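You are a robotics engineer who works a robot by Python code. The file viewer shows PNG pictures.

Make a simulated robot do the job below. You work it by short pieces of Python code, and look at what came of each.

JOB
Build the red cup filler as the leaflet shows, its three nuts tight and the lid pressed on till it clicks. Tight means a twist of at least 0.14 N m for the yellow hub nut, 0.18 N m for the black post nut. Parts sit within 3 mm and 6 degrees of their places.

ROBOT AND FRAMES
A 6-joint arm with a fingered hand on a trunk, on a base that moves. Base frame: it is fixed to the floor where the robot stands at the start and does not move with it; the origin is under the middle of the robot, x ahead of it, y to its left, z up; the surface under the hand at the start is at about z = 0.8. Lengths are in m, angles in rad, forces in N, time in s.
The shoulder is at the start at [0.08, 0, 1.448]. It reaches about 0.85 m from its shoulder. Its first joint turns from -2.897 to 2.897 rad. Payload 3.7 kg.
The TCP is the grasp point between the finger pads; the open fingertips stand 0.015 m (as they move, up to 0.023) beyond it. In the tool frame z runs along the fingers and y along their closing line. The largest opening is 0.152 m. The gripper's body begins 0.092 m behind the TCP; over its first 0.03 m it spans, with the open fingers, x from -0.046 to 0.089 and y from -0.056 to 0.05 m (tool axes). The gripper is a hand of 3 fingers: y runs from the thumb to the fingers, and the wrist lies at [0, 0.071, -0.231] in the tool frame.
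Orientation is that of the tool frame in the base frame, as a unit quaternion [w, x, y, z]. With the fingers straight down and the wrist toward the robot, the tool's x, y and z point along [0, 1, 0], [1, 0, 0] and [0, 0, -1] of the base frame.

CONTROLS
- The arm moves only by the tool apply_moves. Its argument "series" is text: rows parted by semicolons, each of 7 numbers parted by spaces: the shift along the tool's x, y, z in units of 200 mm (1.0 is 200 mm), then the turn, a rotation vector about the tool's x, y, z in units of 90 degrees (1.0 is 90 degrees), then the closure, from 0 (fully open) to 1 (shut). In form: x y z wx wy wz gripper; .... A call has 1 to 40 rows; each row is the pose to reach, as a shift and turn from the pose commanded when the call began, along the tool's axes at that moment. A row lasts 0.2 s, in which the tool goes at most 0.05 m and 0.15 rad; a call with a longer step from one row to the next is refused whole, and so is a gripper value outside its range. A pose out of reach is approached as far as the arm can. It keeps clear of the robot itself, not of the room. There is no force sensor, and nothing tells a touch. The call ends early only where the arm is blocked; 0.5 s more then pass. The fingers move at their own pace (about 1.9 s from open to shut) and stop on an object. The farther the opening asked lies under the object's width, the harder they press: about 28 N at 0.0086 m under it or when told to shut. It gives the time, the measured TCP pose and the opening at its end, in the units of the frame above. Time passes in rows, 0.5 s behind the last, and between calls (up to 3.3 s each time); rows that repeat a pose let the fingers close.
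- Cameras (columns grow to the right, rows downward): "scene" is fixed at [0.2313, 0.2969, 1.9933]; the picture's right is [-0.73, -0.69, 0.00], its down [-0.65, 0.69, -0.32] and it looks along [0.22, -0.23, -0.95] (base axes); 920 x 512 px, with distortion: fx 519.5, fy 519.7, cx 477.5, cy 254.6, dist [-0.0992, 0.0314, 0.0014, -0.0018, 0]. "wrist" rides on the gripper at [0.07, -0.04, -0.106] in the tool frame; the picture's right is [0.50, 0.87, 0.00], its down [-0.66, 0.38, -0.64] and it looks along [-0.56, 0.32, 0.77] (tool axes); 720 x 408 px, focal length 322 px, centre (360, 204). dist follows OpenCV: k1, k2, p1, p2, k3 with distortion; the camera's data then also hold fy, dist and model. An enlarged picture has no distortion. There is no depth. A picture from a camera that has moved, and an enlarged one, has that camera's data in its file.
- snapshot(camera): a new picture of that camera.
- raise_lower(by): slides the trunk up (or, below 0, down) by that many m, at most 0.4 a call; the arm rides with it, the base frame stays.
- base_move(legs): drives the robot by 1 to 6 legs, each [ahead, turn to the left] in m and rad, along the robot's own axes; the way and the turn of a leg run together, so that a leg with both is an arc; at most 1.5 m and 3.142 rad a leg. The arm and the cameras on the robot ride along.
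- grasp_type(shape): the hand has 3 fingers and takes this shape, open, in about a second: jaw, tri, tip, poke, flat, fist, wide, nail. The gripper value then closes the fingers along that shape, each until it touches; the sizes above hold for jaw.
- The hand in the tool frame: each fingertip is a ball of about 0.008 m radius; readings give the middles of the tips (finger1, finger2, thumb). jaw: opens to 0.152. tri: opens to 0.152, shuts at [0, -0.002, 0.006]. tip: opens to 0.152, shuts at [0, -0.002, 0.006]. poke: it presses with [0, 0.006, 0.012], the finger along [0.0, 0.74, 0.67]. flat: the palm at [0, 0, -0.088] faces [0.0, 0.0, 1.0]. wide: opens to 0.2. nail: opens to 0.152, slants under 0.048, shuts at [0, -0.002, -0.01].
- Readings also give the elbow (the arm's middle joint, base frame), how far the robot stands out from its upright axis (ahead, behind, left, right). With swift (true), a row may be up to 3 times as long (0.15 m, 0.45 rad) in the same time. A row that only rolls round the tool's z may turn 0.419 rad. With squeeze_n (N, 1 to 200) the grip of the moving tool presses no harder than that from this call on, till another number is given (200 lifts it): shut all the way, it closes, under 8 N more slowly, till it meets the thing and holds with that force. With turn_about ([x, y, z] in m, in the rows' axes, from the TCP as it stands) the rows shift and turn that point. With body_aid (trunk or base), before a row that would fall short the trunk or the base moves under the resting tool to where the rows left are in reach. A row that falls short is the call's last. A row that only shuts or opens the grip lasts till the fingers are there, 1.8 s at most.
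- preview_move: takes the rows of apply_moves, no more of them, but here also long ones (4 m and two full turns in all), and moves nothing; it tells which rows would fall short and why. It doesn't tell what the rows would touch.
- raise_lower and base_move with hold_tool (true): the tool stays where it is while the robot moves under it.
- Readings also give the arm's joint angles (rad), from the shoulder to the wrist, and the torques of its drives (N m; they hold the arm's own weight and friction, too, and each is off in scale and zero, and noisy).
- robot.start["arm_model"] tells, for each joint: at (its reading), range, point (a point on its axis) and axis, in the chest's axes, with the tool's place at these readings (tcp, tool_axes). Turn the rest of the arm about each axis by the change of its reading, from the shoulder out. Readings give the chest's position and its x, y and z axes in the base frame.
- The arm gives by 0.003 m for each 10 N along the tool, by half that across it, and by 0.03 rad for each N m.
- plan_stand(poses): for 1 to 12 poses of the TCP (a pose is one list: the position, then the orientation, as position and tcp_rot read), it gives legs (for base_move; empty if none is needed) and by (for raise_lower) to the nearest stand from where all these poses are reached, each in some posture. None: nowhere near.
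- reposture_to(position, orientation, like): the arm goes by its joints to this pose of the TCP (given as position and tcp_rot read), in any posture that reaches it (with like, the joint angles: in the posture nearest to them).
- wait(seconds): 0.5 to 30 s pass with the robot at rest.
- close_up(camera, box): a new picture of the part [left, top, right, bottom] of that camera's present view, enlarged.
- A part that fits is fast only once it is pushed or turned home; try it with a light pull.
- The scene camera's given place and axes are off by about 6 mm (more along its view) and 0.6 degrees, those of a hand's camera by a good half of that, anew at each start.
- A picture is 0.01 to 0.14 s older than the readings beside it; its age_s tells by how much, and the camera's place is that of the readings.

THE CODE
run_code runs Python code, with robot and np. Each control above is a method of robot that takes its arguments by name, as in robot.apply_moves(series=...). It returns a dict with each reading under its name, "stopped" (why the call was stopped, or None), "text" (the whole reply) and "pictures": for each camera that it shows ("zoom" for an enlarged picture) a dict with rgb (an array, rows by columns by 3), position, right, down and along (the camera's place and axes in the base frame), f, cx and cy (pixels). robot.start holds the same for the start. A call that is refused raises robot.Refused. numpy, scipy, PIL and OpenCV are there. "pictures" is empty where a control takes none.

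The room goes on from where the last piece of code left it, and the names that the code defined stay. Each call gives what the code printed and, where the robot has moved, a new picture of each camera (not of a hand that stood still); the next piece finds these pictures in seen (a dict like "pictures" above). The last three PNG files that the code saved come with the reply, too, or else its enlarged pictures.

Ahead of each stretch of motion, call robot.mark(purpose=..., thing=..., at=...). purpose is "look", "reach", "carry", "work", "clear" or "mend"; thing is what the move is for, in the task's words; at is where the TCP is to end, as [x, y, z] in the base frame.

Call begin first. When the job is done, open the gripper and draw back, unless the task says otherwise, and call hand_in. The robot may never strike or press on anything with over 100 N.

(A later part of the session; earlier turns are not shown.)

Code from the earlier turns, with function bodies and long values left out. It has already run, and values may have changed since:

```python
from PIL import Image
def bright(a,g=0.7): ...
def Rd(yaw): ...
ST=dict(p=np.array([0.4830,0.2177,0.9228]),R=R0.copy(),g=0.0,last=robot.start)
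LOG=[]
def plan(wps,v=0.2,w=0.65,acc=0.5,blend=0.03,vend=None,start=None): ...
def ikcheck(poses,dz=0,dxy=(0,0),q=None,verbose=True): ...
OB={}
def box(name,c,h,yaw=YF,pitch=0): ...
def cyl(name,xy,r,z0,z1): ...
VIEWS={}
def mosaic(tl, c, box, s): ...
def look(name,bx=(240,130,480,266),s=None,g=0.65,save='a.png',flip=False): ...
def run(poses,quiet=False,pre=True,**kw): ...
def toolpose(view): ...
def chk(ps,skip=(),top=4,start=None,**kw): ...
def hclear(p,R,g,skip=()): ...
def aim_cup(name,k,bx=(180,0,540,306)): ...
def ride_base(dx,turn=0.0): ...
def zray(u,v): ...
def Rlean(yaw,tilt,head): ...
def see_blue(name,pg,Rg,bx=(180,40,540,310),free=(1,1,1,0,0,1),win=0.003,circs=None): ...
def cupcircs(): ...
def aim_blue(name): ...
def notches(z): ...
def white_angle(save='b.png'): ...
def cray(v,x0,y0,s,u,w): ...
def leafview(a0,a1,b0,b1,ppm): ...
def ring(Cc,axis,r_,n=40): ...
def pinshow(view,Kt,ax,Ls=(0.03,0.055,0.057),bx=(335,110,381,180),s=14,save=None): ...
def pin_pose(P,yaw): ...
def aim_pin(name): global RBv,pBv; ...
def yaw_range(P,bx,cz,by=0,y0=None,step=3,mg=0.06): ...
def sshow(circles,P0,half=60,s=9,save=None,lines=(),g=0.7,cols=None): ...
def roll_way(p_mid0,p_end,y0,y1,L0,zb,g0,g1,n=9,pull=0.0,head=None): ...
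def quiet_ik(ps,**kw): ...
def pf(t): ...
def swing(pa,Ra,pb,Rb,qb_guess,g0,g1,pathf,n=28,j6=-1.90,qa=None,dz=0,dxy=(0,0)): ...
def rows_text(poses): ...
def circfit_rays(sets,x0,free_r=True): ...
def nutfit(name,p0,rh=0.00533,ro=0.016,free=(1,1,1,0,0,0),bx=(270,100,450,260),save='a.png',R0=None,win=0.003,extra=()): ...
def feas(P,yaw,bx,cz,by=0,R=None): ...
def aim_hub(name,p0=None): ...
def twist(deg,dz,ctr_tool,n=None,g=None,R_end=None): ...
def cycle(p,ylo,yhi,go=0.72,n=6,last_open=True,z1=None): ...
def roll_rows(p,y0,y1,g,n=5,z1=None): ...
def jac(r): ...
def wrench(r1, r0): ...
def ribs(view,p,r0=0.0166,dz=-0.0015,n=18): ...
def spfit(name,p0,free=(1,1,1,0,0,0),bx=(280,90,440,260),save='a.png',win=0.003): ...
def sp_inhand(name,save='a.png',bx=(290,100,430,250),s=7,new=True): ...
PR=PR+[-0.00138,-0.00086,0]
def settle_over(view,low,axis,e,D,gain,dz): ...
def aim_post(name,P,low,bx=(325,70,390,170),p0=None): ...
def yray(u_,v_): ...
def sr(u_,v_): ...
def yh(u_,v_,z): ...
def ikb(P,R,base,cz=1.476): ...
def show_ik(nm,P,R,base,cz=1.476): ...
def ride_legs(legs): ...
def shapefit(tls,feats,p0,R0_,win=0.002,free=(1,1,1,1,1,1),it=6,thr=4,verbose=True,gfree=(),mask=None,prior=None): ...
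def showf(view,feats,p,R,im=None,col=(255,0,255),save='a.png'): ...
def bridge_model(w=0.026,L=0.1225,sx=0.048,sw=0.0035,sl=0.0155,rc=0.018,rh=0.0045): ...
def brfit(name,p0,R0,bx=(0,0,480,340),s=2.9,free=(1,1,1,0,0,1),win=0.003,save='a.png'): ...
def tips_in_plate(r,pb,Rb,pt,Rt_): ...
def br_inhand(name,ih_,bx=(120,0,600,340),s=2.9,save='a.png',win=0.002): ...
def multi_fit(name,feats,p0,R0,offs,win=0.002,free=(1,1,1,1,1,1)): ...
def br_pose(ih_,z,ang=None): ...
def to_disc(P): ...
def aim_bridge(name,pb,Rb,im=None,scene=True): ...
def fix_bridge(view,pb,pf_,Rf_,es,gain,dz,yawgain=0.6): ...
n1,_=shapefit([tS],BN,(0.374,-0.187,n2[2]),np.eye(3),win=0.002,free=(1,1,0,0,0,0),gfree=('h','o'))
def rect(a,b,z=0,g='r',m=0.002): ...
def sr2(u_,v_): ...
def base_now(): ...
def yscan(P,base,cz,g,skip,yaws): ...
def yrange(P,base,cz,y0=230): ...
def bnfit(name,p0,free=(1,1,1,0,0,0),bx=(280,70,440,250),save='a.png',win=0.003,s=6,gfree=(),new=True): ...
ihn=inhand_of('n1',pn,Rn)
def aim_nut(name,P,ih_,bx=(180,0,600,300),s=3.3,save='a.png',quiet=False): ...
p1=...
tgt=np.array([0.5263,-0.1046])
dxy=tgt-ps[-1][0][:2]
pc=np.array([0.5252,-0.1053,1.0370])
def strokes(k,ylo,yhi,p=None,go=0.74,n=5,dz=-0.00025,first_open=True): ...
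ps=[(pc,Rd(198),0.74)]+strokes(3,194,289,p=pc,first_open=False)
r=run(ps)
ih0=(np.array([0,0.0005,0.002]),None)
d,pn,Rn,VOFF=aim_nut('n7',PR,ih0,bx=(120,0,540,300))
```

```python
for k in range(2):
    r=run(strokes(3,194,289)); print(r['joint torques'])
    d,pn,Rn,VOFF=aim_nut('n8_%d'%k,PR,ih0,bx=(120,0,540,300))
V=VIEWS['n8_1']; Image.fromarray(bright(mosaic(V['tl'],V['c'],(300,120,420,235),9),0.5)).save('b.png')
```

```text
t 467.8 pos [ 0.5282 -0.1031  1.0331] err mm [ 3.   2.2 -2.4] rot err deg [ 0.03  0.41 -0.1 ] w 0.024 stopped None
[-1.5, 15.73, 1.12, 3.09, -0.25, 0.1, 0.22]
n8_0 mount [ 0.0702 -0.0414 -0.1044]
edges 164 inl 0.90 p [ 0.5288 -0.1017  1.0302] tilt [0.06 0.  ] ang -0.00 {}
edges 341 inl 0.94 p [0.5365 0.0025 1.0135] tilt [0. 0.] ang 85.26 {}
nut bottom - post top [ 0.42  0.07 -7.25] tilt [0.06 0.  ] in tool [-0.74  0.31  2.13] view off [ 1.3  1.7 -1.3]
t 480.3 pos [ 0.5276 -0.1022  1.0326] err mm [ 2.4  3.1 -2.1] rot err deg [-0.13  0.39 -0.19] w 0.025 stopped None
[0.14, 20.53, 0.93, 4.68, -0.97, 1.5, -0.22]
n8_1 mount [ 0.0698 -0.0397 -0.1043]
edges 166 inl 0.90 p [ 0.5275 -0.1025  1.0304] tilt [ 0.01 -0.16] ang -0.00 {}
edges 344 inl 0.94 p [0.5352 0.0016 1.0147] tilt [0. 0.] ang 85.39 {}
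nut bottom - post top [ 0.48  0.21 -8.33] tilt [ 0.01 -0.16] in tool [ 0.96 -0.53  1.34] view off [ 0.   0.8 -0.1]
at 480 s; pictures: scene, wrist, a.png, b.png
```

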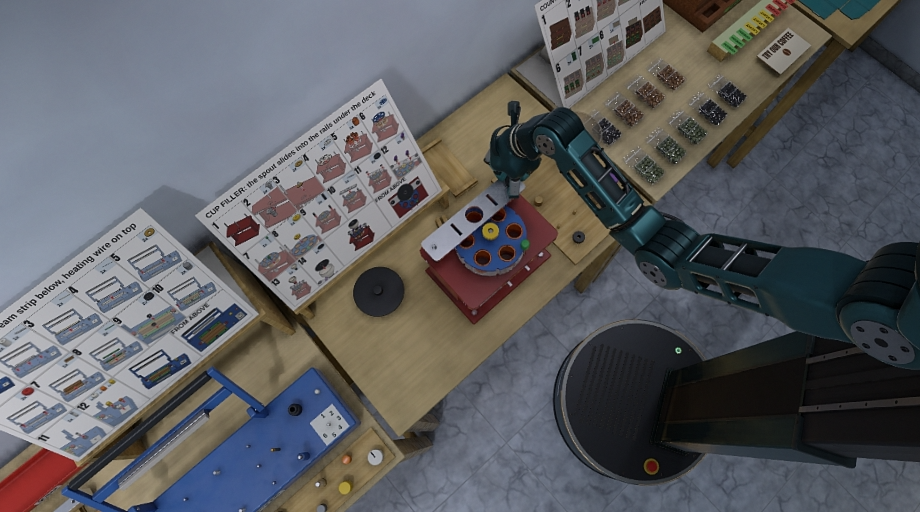

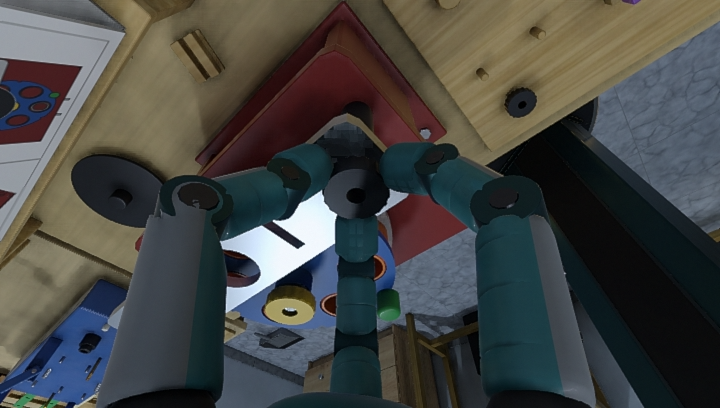

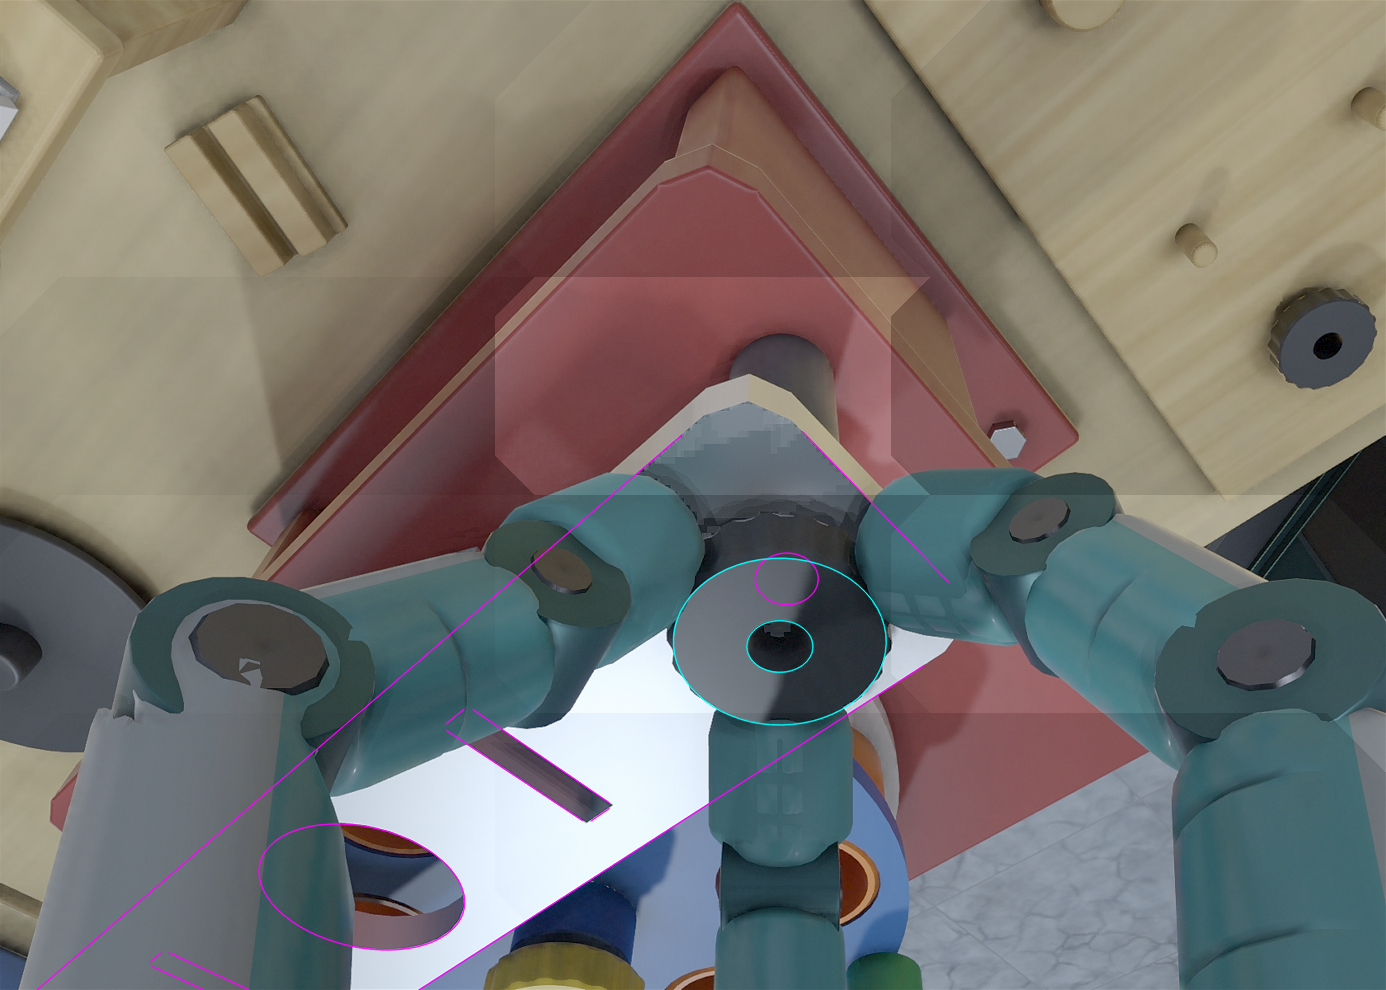

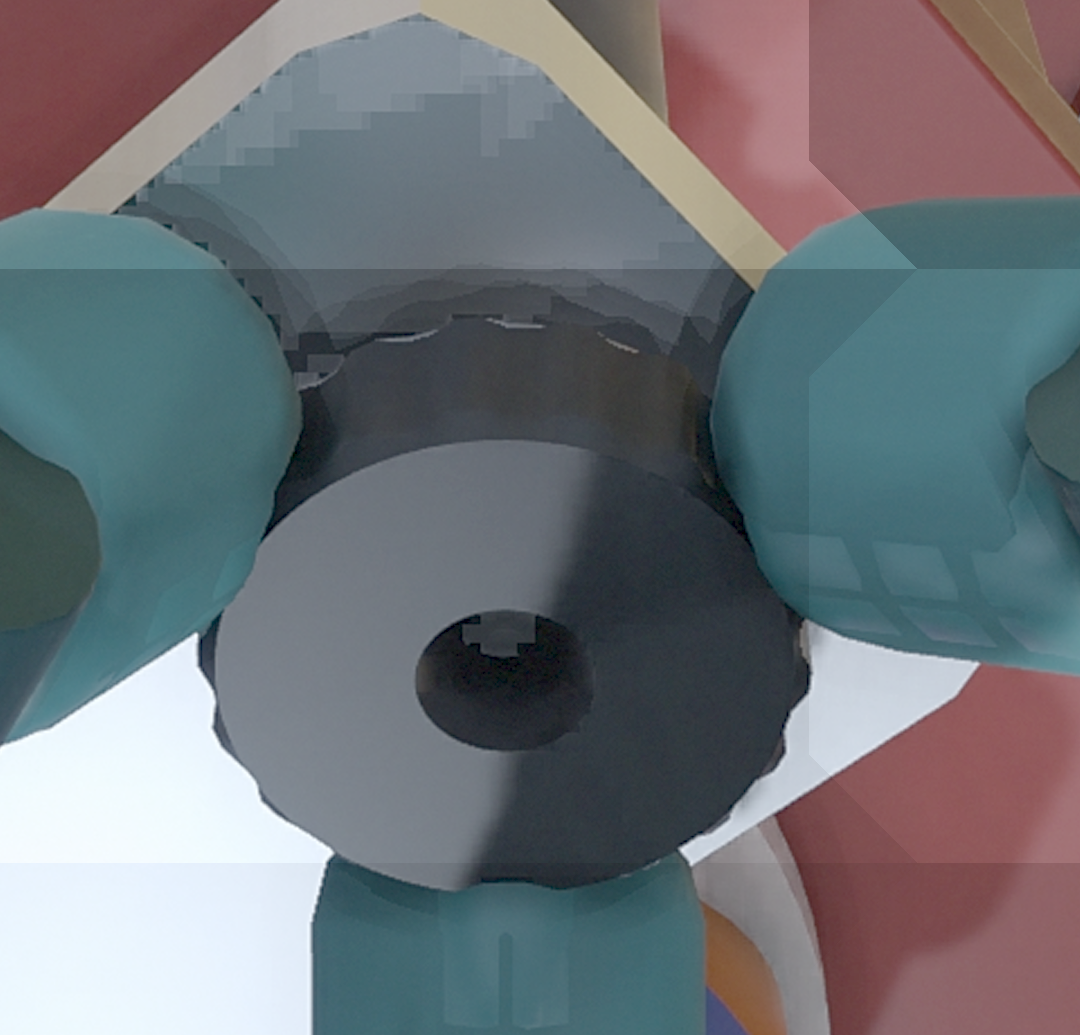

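```python
import inspect
robot.mark(purpose='work',thing='black post nut',at=[0.5252,-0.1053,1.0344])
r=run(strokes(3,194,289,dz=-0.0001))
print(r['joint torques'],r['fingertips'],r['width'])
d,pn,Rn,VOFF=aim_nut('k20',PR,ih0,bx=(120,0,540,300))
```

```text
t 492.7 pos [ 0.528  -0.1036  1.0319] err mm [ 2.8  1.7 -2.5] rot err deg [0.28 0.36 0.06] w 0.0234 stopped None
[-0.91, 18.68, 1.09, 3.08, -0.24, 0.57, 0.12] [[0.0169, 0.0097, 0.0064], [-0.0173, 0.0103, 0.0062], [0.0006, -0.0207, 0.0068]] 0.0234
k20 mount [ 0.0687 -0.0402 -0.1049]
edges 166 inl 0.92 p [ 0.5281 -0.1017  1.0285] tilt [ 0.15 -0.15] ang 0.00 {}
edges 348 inl 0.93 p [0.5363 0.0024 1.0139] tilt [0. 0.] ang 85.11 {}
nut bottom - post top [-0.05  0.27 -9.37] tilt [ 0.15 -0.15] in tool [-0.27 -0.64  2.85] view off [ 1.1  1.5 -0.9]
at 493 s; pictures: scene, wrist, a.png
```

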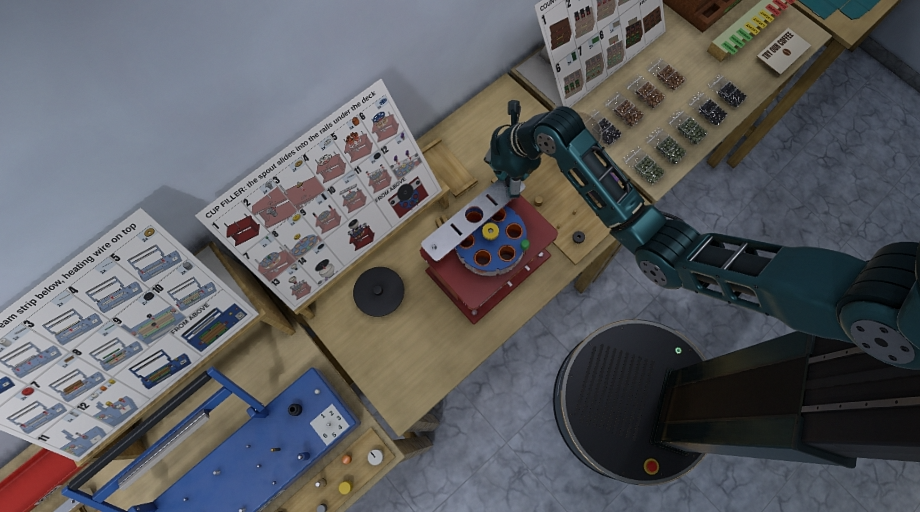

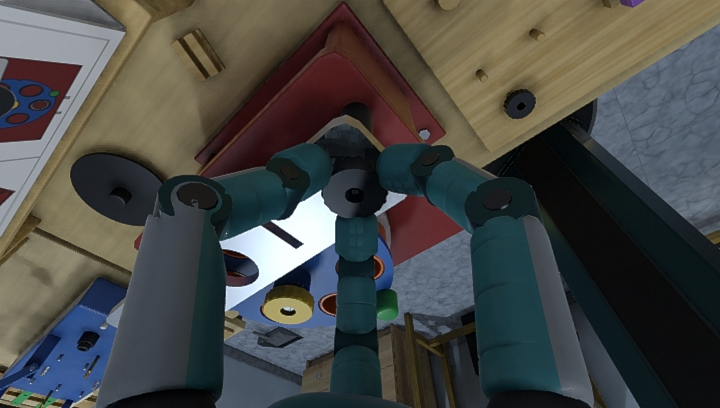

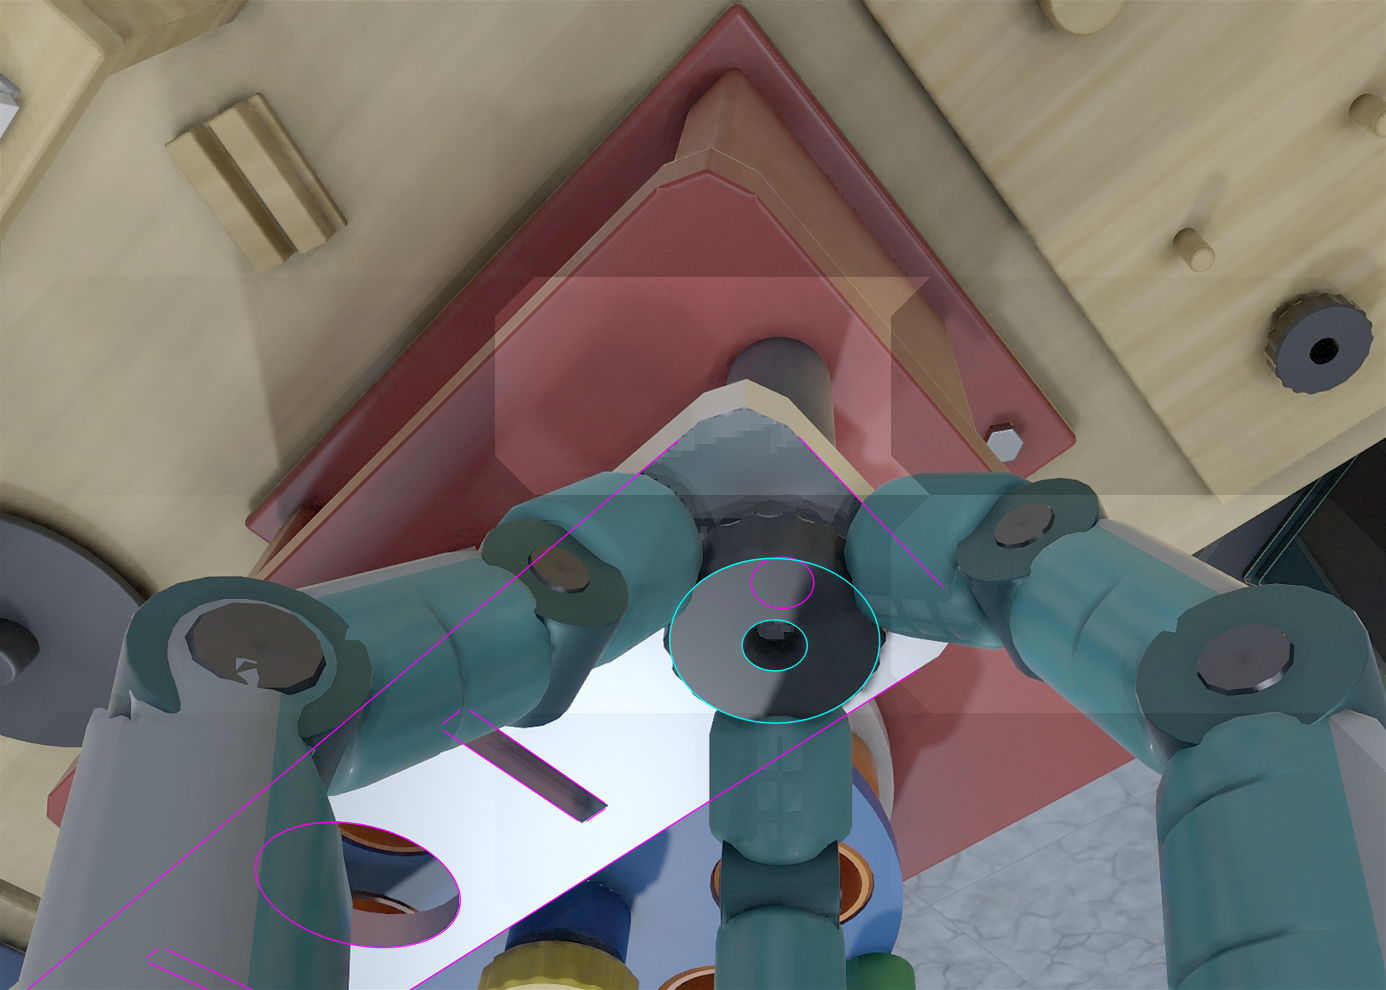

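```python
r=run(strokes(2,194,289,dz=0.0))
print(r['joint torques'],r['fingertips'],r['width'])
d,pn,Rn,VOFF=aim_nut('k21',PR,ih0,bx=(120,0,540,300))
```

```text
t 502.0 pos [ 0.5285 -0.1032  1.0318] err mm [ 3.3  2.1 -2.6] rot err deg [ 0.14  0.18 -0.35] w 0.0242 stopped None
[-0.2, 17.67, 1.32, 3.86, -0.96, 0.72, -0.21] [[0.0178, 0.01, 0.0062], [-0.0173, 0.0103, 0.0062], [-0.0006, -0.0195, 0.0054]] 0.0242
k21 mount [ 0.0692 -0.0411 -0.1045]
edges 165 inl 0.91 p [ 0.529  -0.1016  1.0279] tilt [ 0.18 -0.13] ang -0.00 {}
edges 343 inl 0.94 p [0.5367 0.0029 1.0139] tilt [0. 0.] ang 85.34 {}
nut bottom - post top [ 0.38 -0.2  -9.98] tilt [ 0.18 -0.13] in tool [ 0.13 -0.05  3.27] view off [ 1.5  2.1 -0.9]
at 502 s; pictures: scene, wrist, a.png
```

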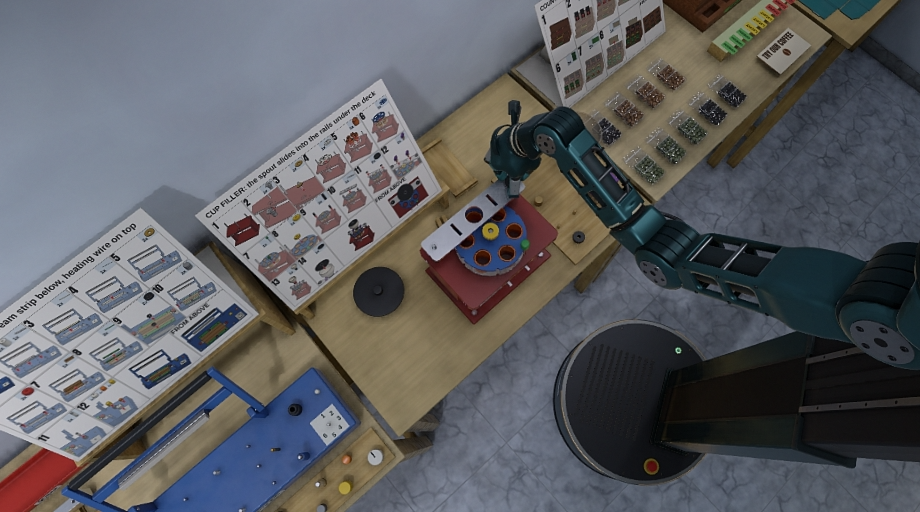

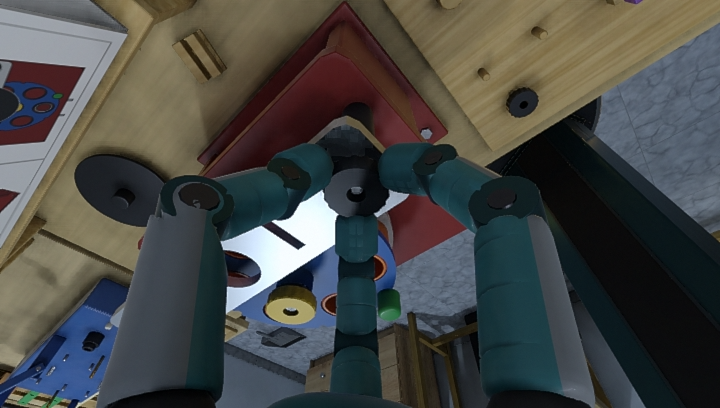

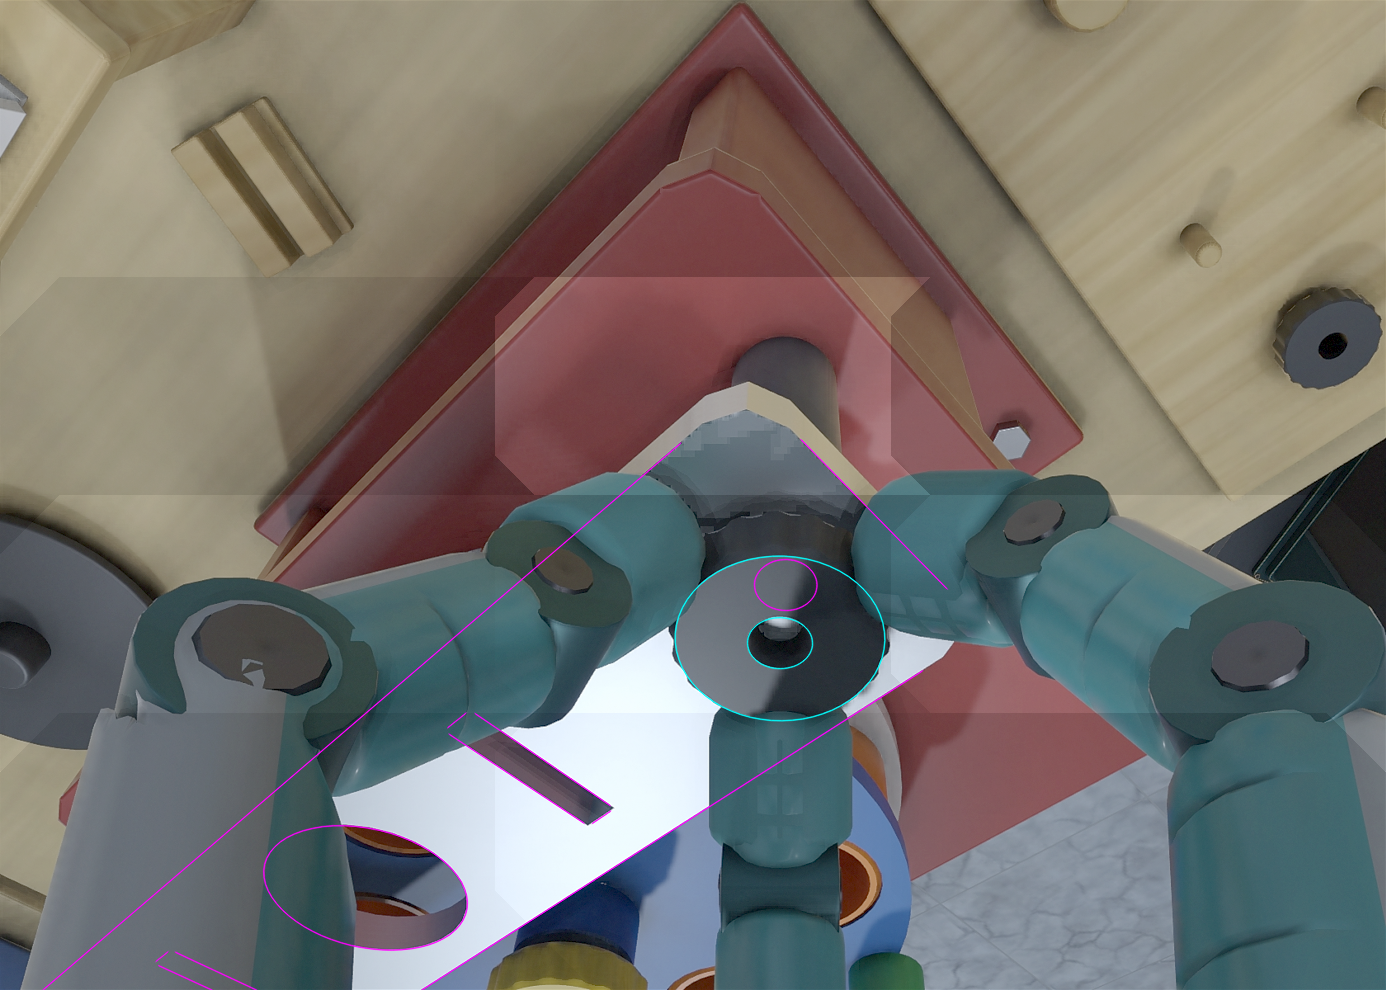

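```python
p=ST['p'].copy()
rows=[(p,Rd(194),0.74)]+roll_rows(p,194,280,0.74,5)+[(p,Rd(280),1.0)]+roll_rows(p,280,240,1.0,5)
r1=run(rows,squeeze_n=26)
print(r1['joint torques'],r1['fingertips'],r1['width'])
look('k22',(280,100,440,260),s=6,g=0.5)
pt,Rt_=toolpose('k22'); print(pt)
```

```text
t 506.5 pos [ 0.5278 -0.1021  1.0318] err mm [ 2.6  3.2 -2.6] rot err deg [-0.07  0.61  0.09] w 0.0251 stopped None
[-0.46, 20.68, 1.1, 3.31, -0.15, 0.36, 0.15] [[0.0179, 0.0099, 0.0049], [-0.0173, 0.0103, 0.0062], [0.0001, -0.0186, 0.0056]] 0.0251
k22 mount [ 0.0696 -0.0406 -0.1046]
[ 0.5272 -0.1014  1.0311]
at 507 s; pictures: scene, wrist, a.png
```

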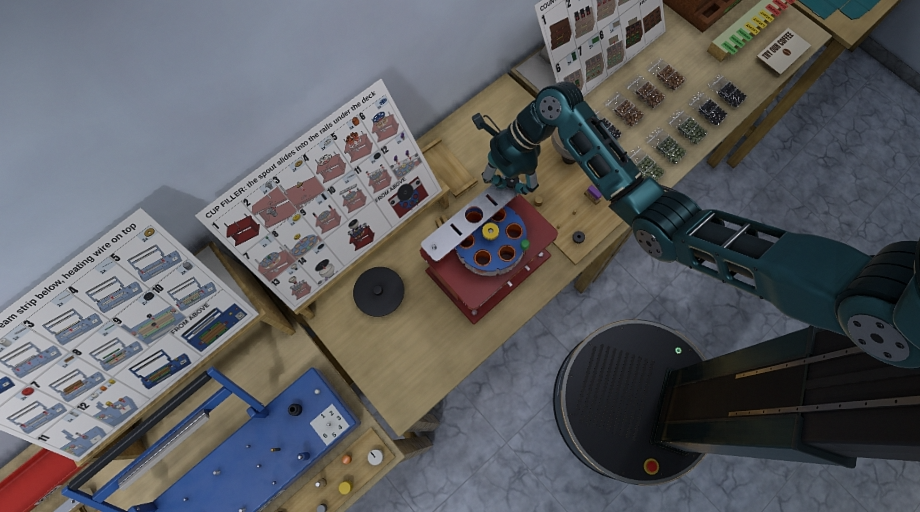

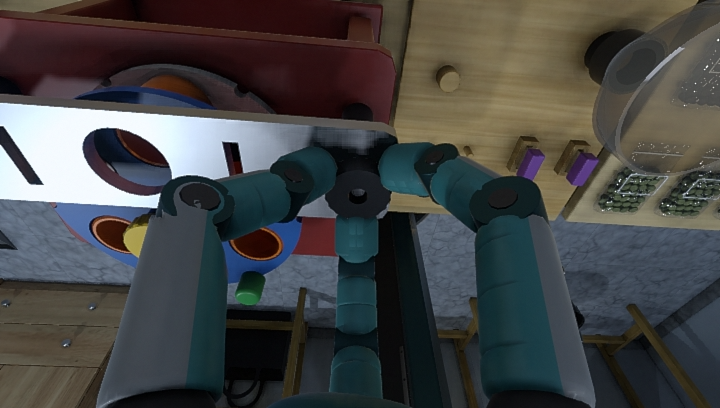

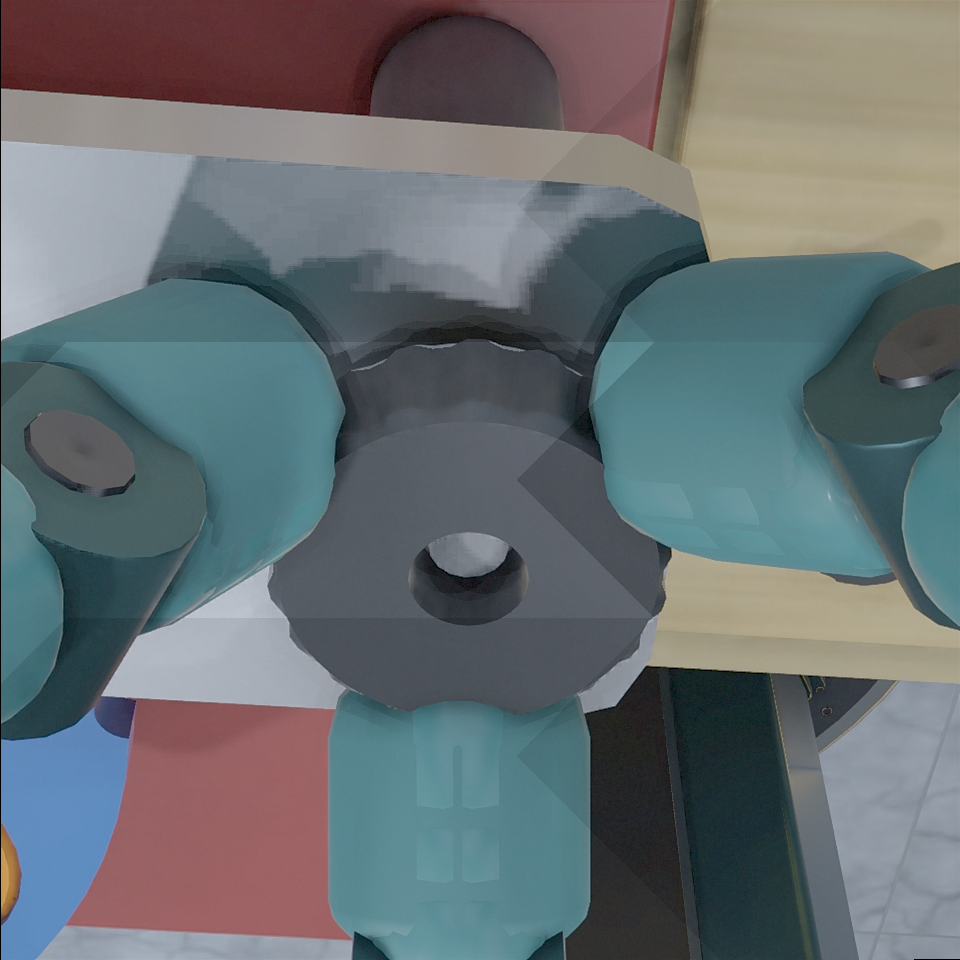

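```python
r1=run(roll_rows(p,240,196,1.0,5))
print(r1['joint torques'],r1['fingertips'],r1['width'])
look('k23',(280,100,440,260),s=6,g=0.5)
print([l[2]['joint torques'][6] for l in LOG[-12:]])
```

```text
t 508.0 pos [ 0.5296 -0.1021  1.0309] err mm [ 4.4  3.2 -3.5] rot err deg [-0.25  0.62 -0.22] w 0.0251 stopped None
[-0.72, 19.15, 1.21, 3.32, -0.56, 0.41, -0.03] [[0.0179, 0.0099, 0.0049], [-0.0173, 0.0103, 0.0062], [0.0001, -0.0186, 0.0056]] 0.0251
k23 mount [ 0.0702 -0.0401 -0.1057]
[0.19, 0.1, 0.11, 0.36, 0.12, -0.12, 0.22, -0.22, 0.12, -0.21, 0.15, -0.03]
at 508 s; pictures: scene, wrist, a.png
```

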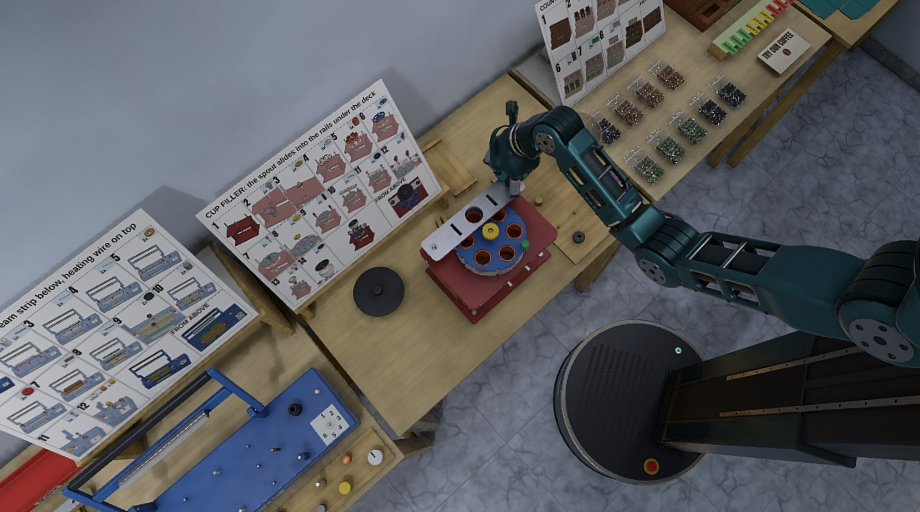

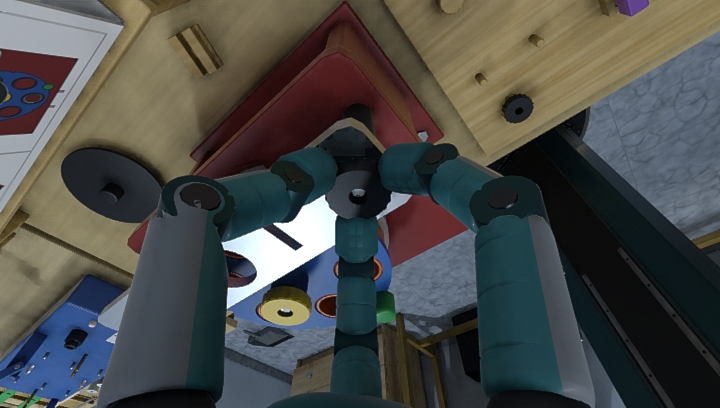

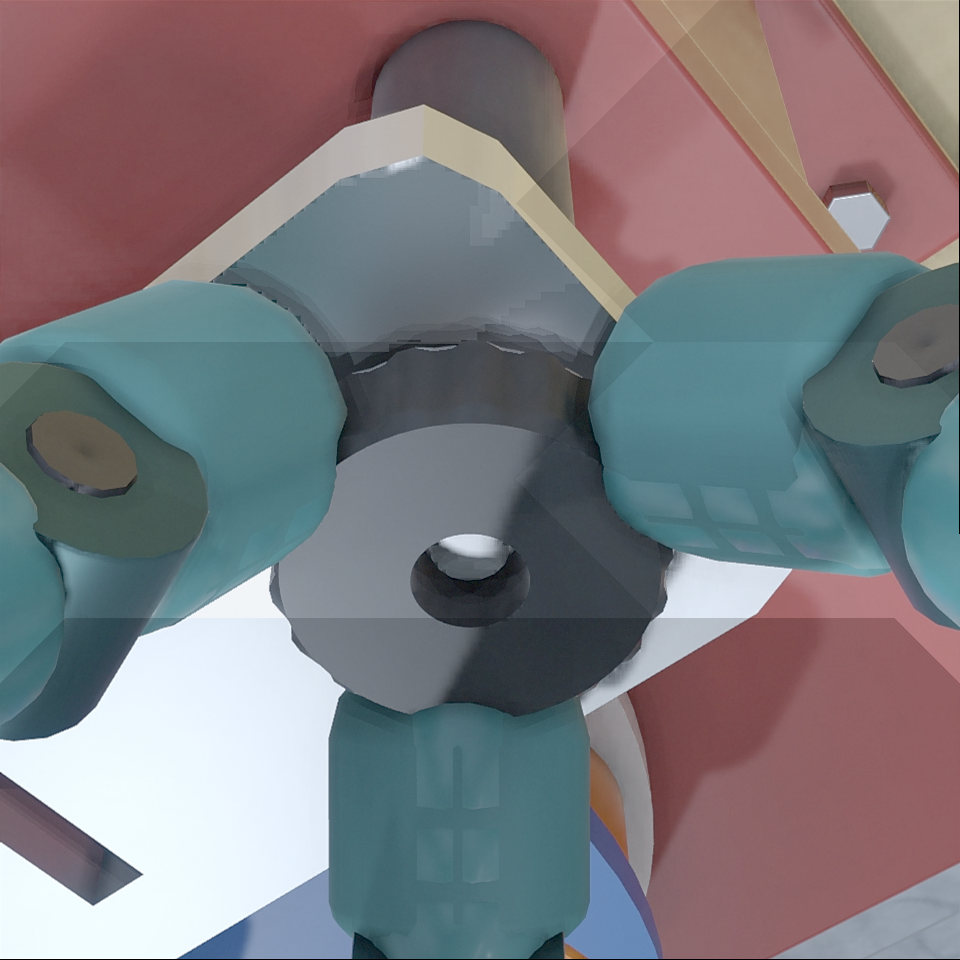

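```python
p=ST['p'].copy()
r0=run([(p,Rd(196),0.74)])
wrench(r1,r0)
rows=roll_rows(p,196,280,0.74,5)+[(p,Rd(280),1.0)]+roll_rows(p,280,240,1.0,5)
r1=run(rows,squeeze_n=26)
print(r1['joint torques'],r1['fingertips'],r1['width'])
d,pn,Rn,VOFF=aim_nut('k24',PR,ih0,bx=(120,0,540,300),save=None)
look('k24b',(280,100,440,260),s=6,g=0.5)
```

```text
t 509.4 pos [ 0.5278 -0.102   1.0308] err mm [ 2.6  3.3 -3.6] rot err deg [-0.41  0.6  -0.06] w 0.0405 stopped None
dtau [ 0.3   1.28  0.56 -0.49 -0.32 -0.1 ] wrench [-0.12 -0.3   3.43 -0.16  0.7  -0.13] | regularised [-2.71 -0.51  3.22 -0.06  0.04 -0.03]
t 513.2 pos [ 0.527  -0.101   1.0314] err mm [ 1.8  4.3 -3. ] rot err deg [-0.18  0.64  0.23] w 0.0259 stopped None
[-0.96, 20.51, 0.96, 2.78, 0.02, 0.32, 0.4] [[0.0183, 0.0098, 0.0059], [-0.0169, 0.0107, 0.0049], [-0.0003, -0.0184, 0.0055]] 0.0259
k24 mount [ 0.0691 -0.0403 -0.1052]
edges 162 inl 0.86 p [ 0.5265 -0.1018  1.0295] tilt [-0.66  0.02] ang 0.00 {}
edges 252 inl 0.85 p [ 0.542  -0.0016  1.0234] tilt [0. 0.] ang 84.94 {}
nut bottom - post top [ -7.24   4.08 -17.96] tilt [-0.66  0.02] in tool [1.23 0.86 1.81] view off [ 6.9 -2.4  8.6]
k24b mount [ 0.0691 -0.0403 -0.1052]
at 513 s; pictures: scene, wrist, a.png
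```

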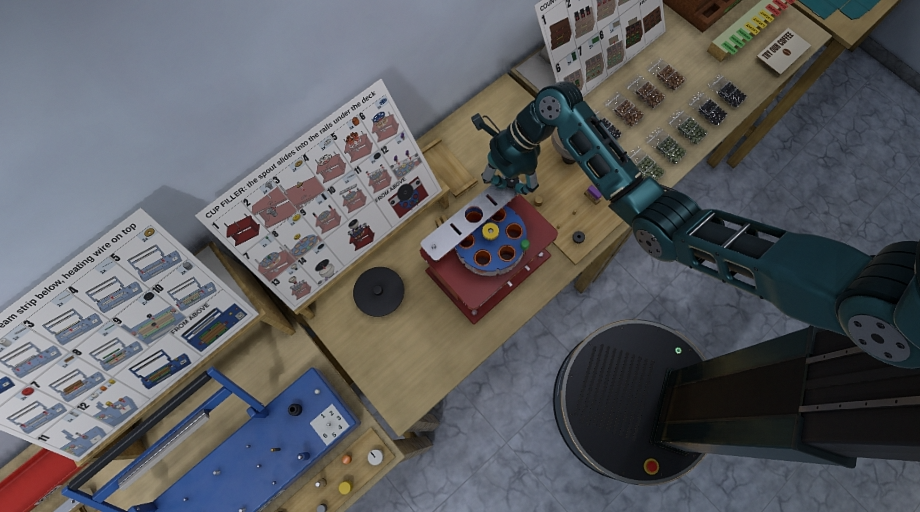

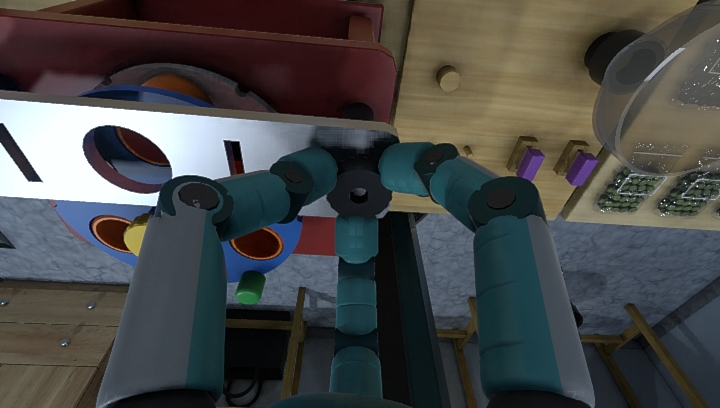

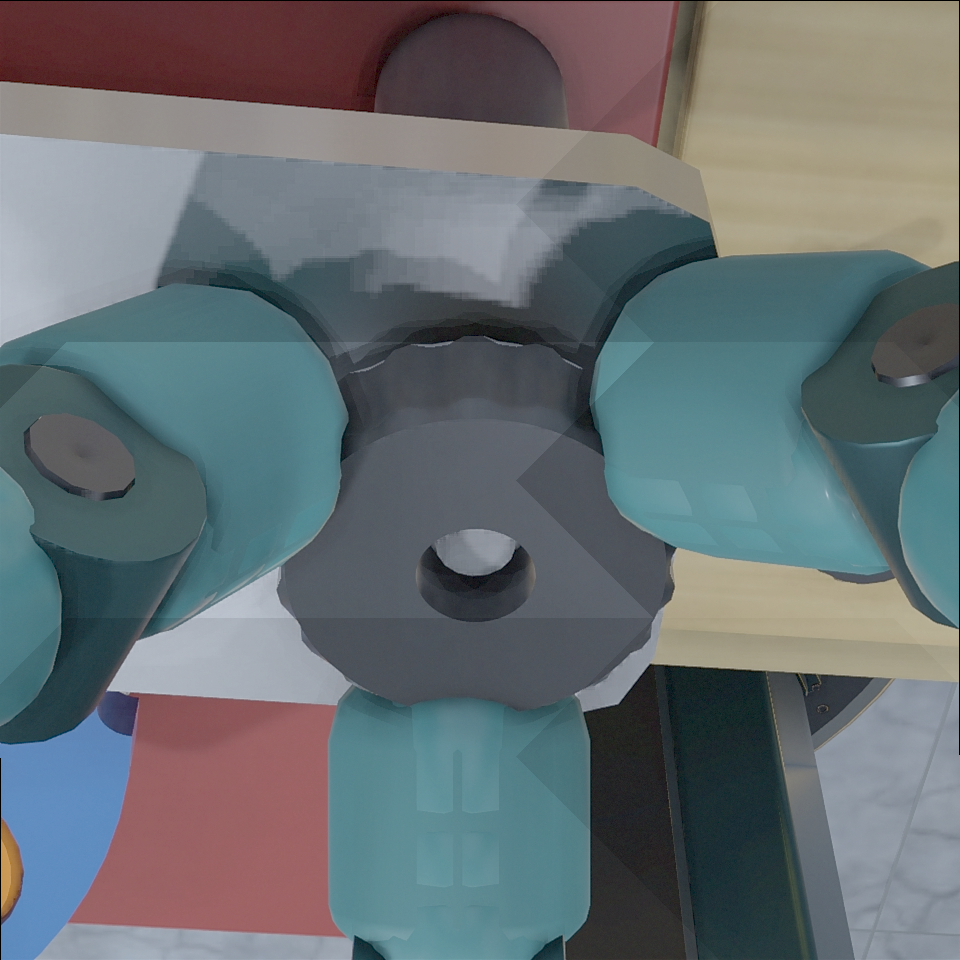

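```python
r1=run(roll_rows(p,240,200,1.0,5))
print(r1['joint torques'],r1['fingertips'],r1['width'])
wrench(r1,r0)
look('k25',(280,100,440,260),s=6,g=0.5)
```

```text
t 514.8 pos [ 0.5299 -0.1027  1.0319] err mm [ 4.7  2.6 -2.5] rot err deg [0.01 0.41 0.78] w 0.026 stopped None
[-0.73, 16.81, 1.34, 3.32, -0.47, 0.0, 0.66] [[0.0174, 0.0101, 0.0061], [-0.018, 0.0104, 0.0049], [-0.0005, -0.0168, 0.0039]] 0.026
dtau [ 0.29 -1.06  0.56 -0.4  -0.73  0.59] wrench [-7.48  4.76  3.7  -0.84 -0.58 -0.91] | regularised [-4.53  1.67  3.12 -0.07  0.02 -0.65]
k25 mount [ 0.0697 -0.0406 -0.104 ]
at 515 s; pictures: scene, wrist, a.png
```

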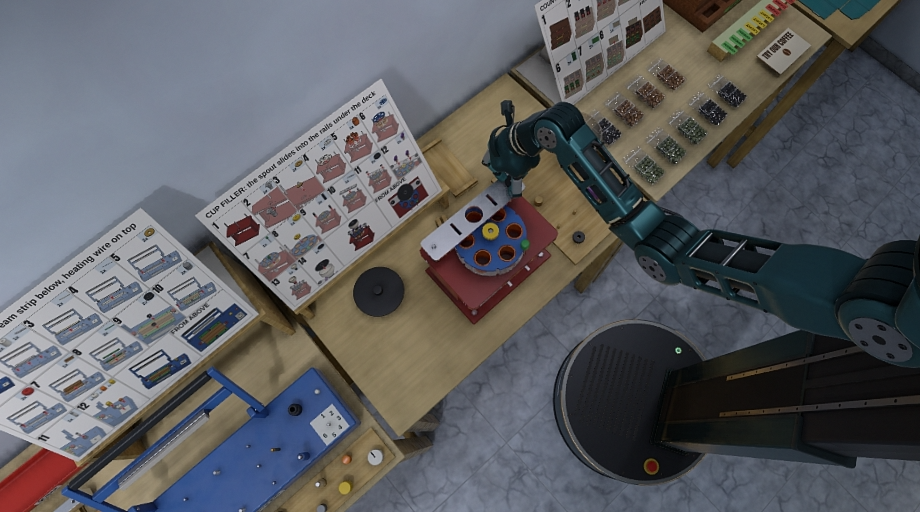

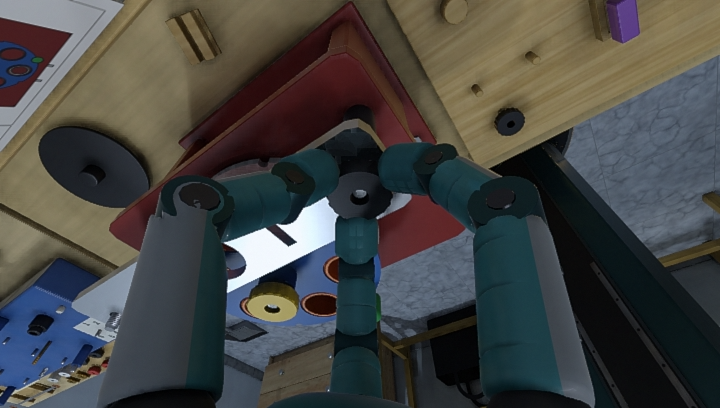

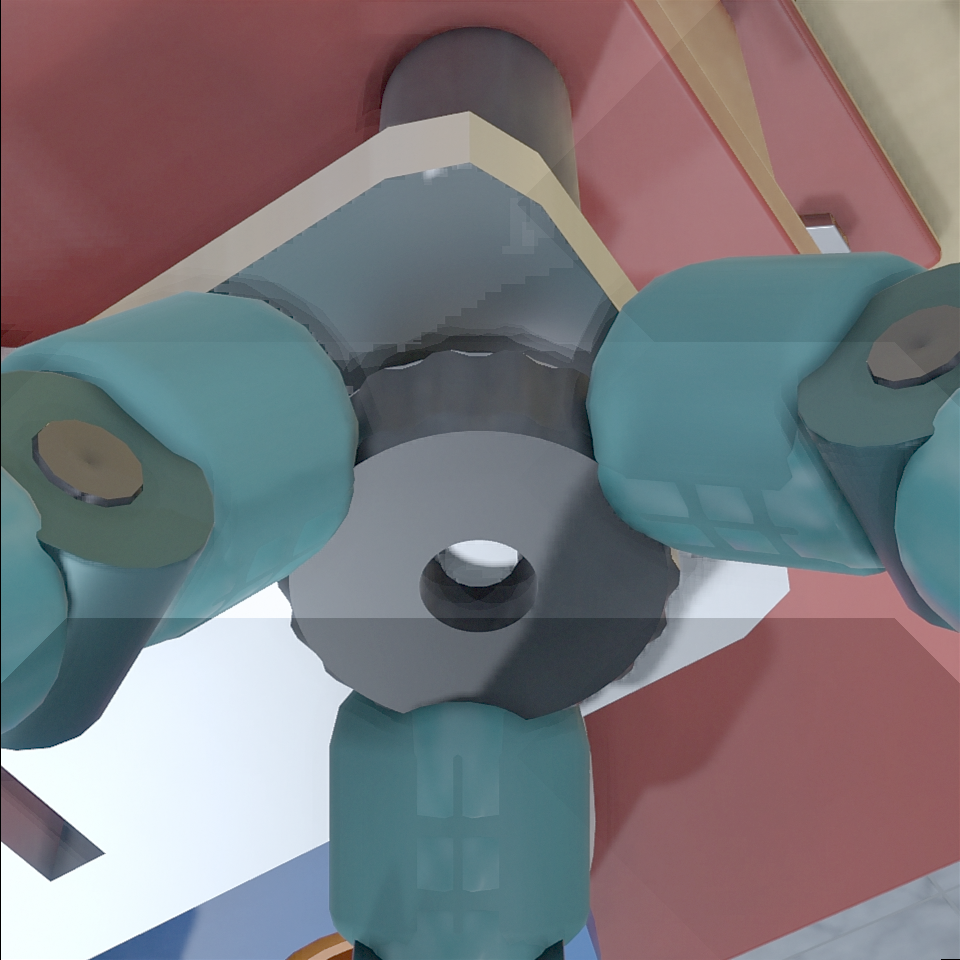

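```python
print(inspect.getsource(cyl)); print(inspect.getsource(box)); print(list(OB.keys()))
OB['bnR']=cyl(PR[:2],0.015,1.0148,1.0288) if 'z0' in inspect.signature(cyl).parameters else None
print(OB['bn1'],OB['bnR'])
print(n1)
yscan(np.array([0.3734,-0.1861,0.8253]),base_now(),1.476,0.72,('bn1',),range(170,300,10))
```

```text
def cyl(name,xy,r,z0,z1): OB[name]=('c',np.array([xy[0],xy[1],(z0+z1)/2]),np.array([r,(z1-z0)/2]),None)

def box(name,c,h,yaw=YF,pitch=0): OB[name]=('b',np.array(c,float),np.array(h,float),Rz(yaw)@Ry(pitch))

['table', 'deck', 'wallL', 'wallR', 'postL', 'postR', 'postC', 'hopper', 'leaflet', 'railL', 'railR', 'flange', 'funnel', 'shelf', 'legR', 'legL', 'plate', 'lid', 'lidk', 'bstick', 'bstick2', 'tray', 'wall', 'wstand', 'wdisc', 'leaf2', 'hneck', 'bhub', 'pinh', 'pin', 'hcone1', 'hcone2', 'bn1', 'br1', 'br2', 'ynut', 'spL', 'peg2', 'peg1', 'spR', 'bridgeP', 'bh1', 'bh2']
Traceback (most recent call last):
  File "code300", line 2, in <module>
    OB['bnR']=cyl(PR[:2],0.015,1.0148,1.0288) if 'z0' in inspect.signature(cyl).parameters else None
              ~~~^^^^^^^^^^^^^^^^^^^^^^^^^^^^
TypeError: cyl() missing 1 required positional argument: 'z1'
at 515 s; pictures: none, as the robot has not moved
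```

```python
cyl('bnR',PR[:2],0.015,1.0148,1.0288)
print(OB['bn1'],OB['bnR'])
print(globals().get('n1'))
yscan(np.array([0.3734,-0.1861,0.8253]),base_now(),1.476,0.72,('bn1',),range(170,300,10))
# how the first nut was taken
for i,l in enumerate(LOG[-30:]):
    print(len(LOG)-30+i,l[0].round(4),round(np.degrees(np.arctan2(l[1][1,1],l[1][0,1]))%360,1),l[2]['clock'],l[2]['position'],l[2]['width'])
```

```text
('c', array([ 0.3734, -0.1861,  0.817 ]), array([0.015, 0.008]), None) ('c', array([ 0.5266, -0.1039,  1.0218]), array([0.015, 0.007]), None)
[ 0.3734 -0.1861  0.8249]
180 3 tray:f0.0 | 190 3 tray:f0.0 | 200 3 tray:f0.0 | 210 3 tray:f0.0 | 220 3 tray:f0.0 | 230 3 tray:f0.0 | 240 3 tray:f0.0 | 250 3 tray:f0.0 | 260 3 tray:f0.0 | 270 3 tray:f0.0 | 280 -7 deck:cam | 290 -17 deck:cam
144 [ 0.2569 -0.3466  1.01  ] 213.4 393.4 [0.2572, -0.3473, 1.0088] 0.1
145 [ 0.7086 -0.1454  0.8275] 238.0 400.3 [0.7076, -0.1452, 0.8282] 0.1001
146 [ 0.7063 -0.1743  0.825 ] 238.0 401.8 [0.706, -0.1738, 0.8257] 0.1016
147 [ 0.7058 -0.1808  0.825 ] 238.0 402.7 [0.7055, -0.1814, 0.8268] 0.1017
148 [ 0.741 -0.109  0.847] 201.9 405.1 [0.7415, -0.1079, 0.8465] 0.1013
149 [ 0.7409 -0.1098  0.8244] 201.9 407.5 [0.7404, -0.1074, 0.8219] 0.0697
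150 [ 0.7323 -0.1171  0.8424] 201.9 408.5 [0.7334, -0.1161, 0.8413] 0.0603
151 [ 0.7145 -0.1484  1.02  ] 201.9 412.0 [0.7156, -0.1474, 1.0199] 0.0603
152 [0.5179 0.003  1.0442] 295.3 420.6 [0.5193, 0.0057, 1.0406] 0.0603
153 [0.5176 0.0018 1.0394] 295.3 421.3 [0.5198, 0.0049, 1.0384] 0.0603
154 [0.517  0.0017 1.0314] 295.3 422.6 [0.5188, 0.0026, 1.0293] 0.0603
155 [0.5173 0.0024 1.0176] 295.3 423.8 [0.5196, 0.0032, 1.0144] 0.0604
156 [0.5173 0.0024 1.0176] 295.3 424.8 [0.5193, 0.0029, 1.0145] 0.0972
157 [ 0.3587 -0.335   0.85  ] 198.0 429.4 [0.3605, -0.3333, 0.8495] 0.0439
158 [ 0.3585 -0.3367  0.827 ] 198.0 431.7 [0.3601, -0.3356, 0.8258] 0.0264
159 [ 0.5268 -0.1033  1.0488] 293.0 436.2 [0.5282, -0.1014, 1.0477] 0.0263
160 [ 0.526  -0.1044  1.0448] 293.0 437.1 [0.5276, -0.1009, 1.0423] 0.0264
161 [ 0.5264 -0.1058  1.0443] 293.0 437.8 [0.5296, -0.1038, 1.0425] 0.0264
162 [ 0.5263 -0.1054  1.0384] 293.0 438.9 [0.5294, -0.1032, 1.0364] 0.0258
163 [ 0.5263 -0.1046  1.0376] 195.0 442.9 [0.5299, -0.1034, 1.0348] 0.0414
164 [ 0.5252 -0.1053  1.0362] 194.0 455.1 [0.528, -0.1019, 1.0339] 0.0246
165 [ 0.5252 -0.1053  1.0355] 194.0 467.8 [0.5282, -0.1031, 1.0331] 0.024
166 [ 0.5252 -0.1053  1.0347] 194.0 480.3 [0.5276, -0.1022, 1.0326] 0.025
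167 [ 0.5252 -0.1053  1.0344] 194.0 492.7 [0.528, -0.1036, 1.0319] 0.0234
168 [ 0.5252 -0.1053  1.0344] 194.0 502.0 [0.5285, -0.1032, 1.0318] 0.0242
169 [ 0.5252 -0.1053  1.0344] 240.0 506.5 [0.5278, -0.1021, 1.0318] 0.0251
170 [ 0.5252 -0.1053  1.0344] 196.0 508.0 [0.5296, -0.1021, 1.0309] 0.0251
171 [ 0.5252 -0.1053  1.0344] 196.0 509.4 [0.5278, -0.102, 1.0308] 0.0405
172 [ 0.5252 -0.1053  1.0344] 240.0 513.2 [0.527, -0.101, 1.0314] 0.0259
173 [ 0.5252 -0.1053  1.0344] 200.0 514.8 [0.5299, -0.1027, 1.0319] 0.026
at 515 s; pictures: none, as the robot has not moved
```

```python
p=ST['p'].copy(); Y=215
rel=[(p,Rd(200),0.72)]
hov=np.array([0.3734-0.0015,-0.1861-0.0015,0.850])
way=plan([(p+[0,0,0.035],Rd(200),0.72,0.12),(np.array([0.40,-0.205,1.07]),Rd(208),0.72),(np.array([hov[0],hov[1]-0.008,0.95]),Rd(Y),0.72),(hov,Rd(Y),0.72,0.14)],v=0.22,blend=0.05,start=rel[-1])
print(len(way)); chk(way,skip=('bnR',),top=6,start=rel[-1]); ikcheck(way)
```

```text
14
rows 42 ik err 0.0000 margin 0.24 end q [ 0.82  0.15  1.31  0.64 -1.12  1.96] max dq 0.04
clear: bridgeP 10mm(f1.0,row 0), bn1 14mm(f2.0,row 41), postR 15mm(f2.0,row 0), spR 23mm(f2.0,row 0), peg1 26mm(f2.0,row 41), tray 27mm(f0.0,row 41)
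rows 14 ik err 0.0000 margin 0.24 end q [ 0.82  0.15  1.31  0.64 -1.12  1.96] max dq 0.13
at 515 s; pictures: none, as the robot has not moved
```

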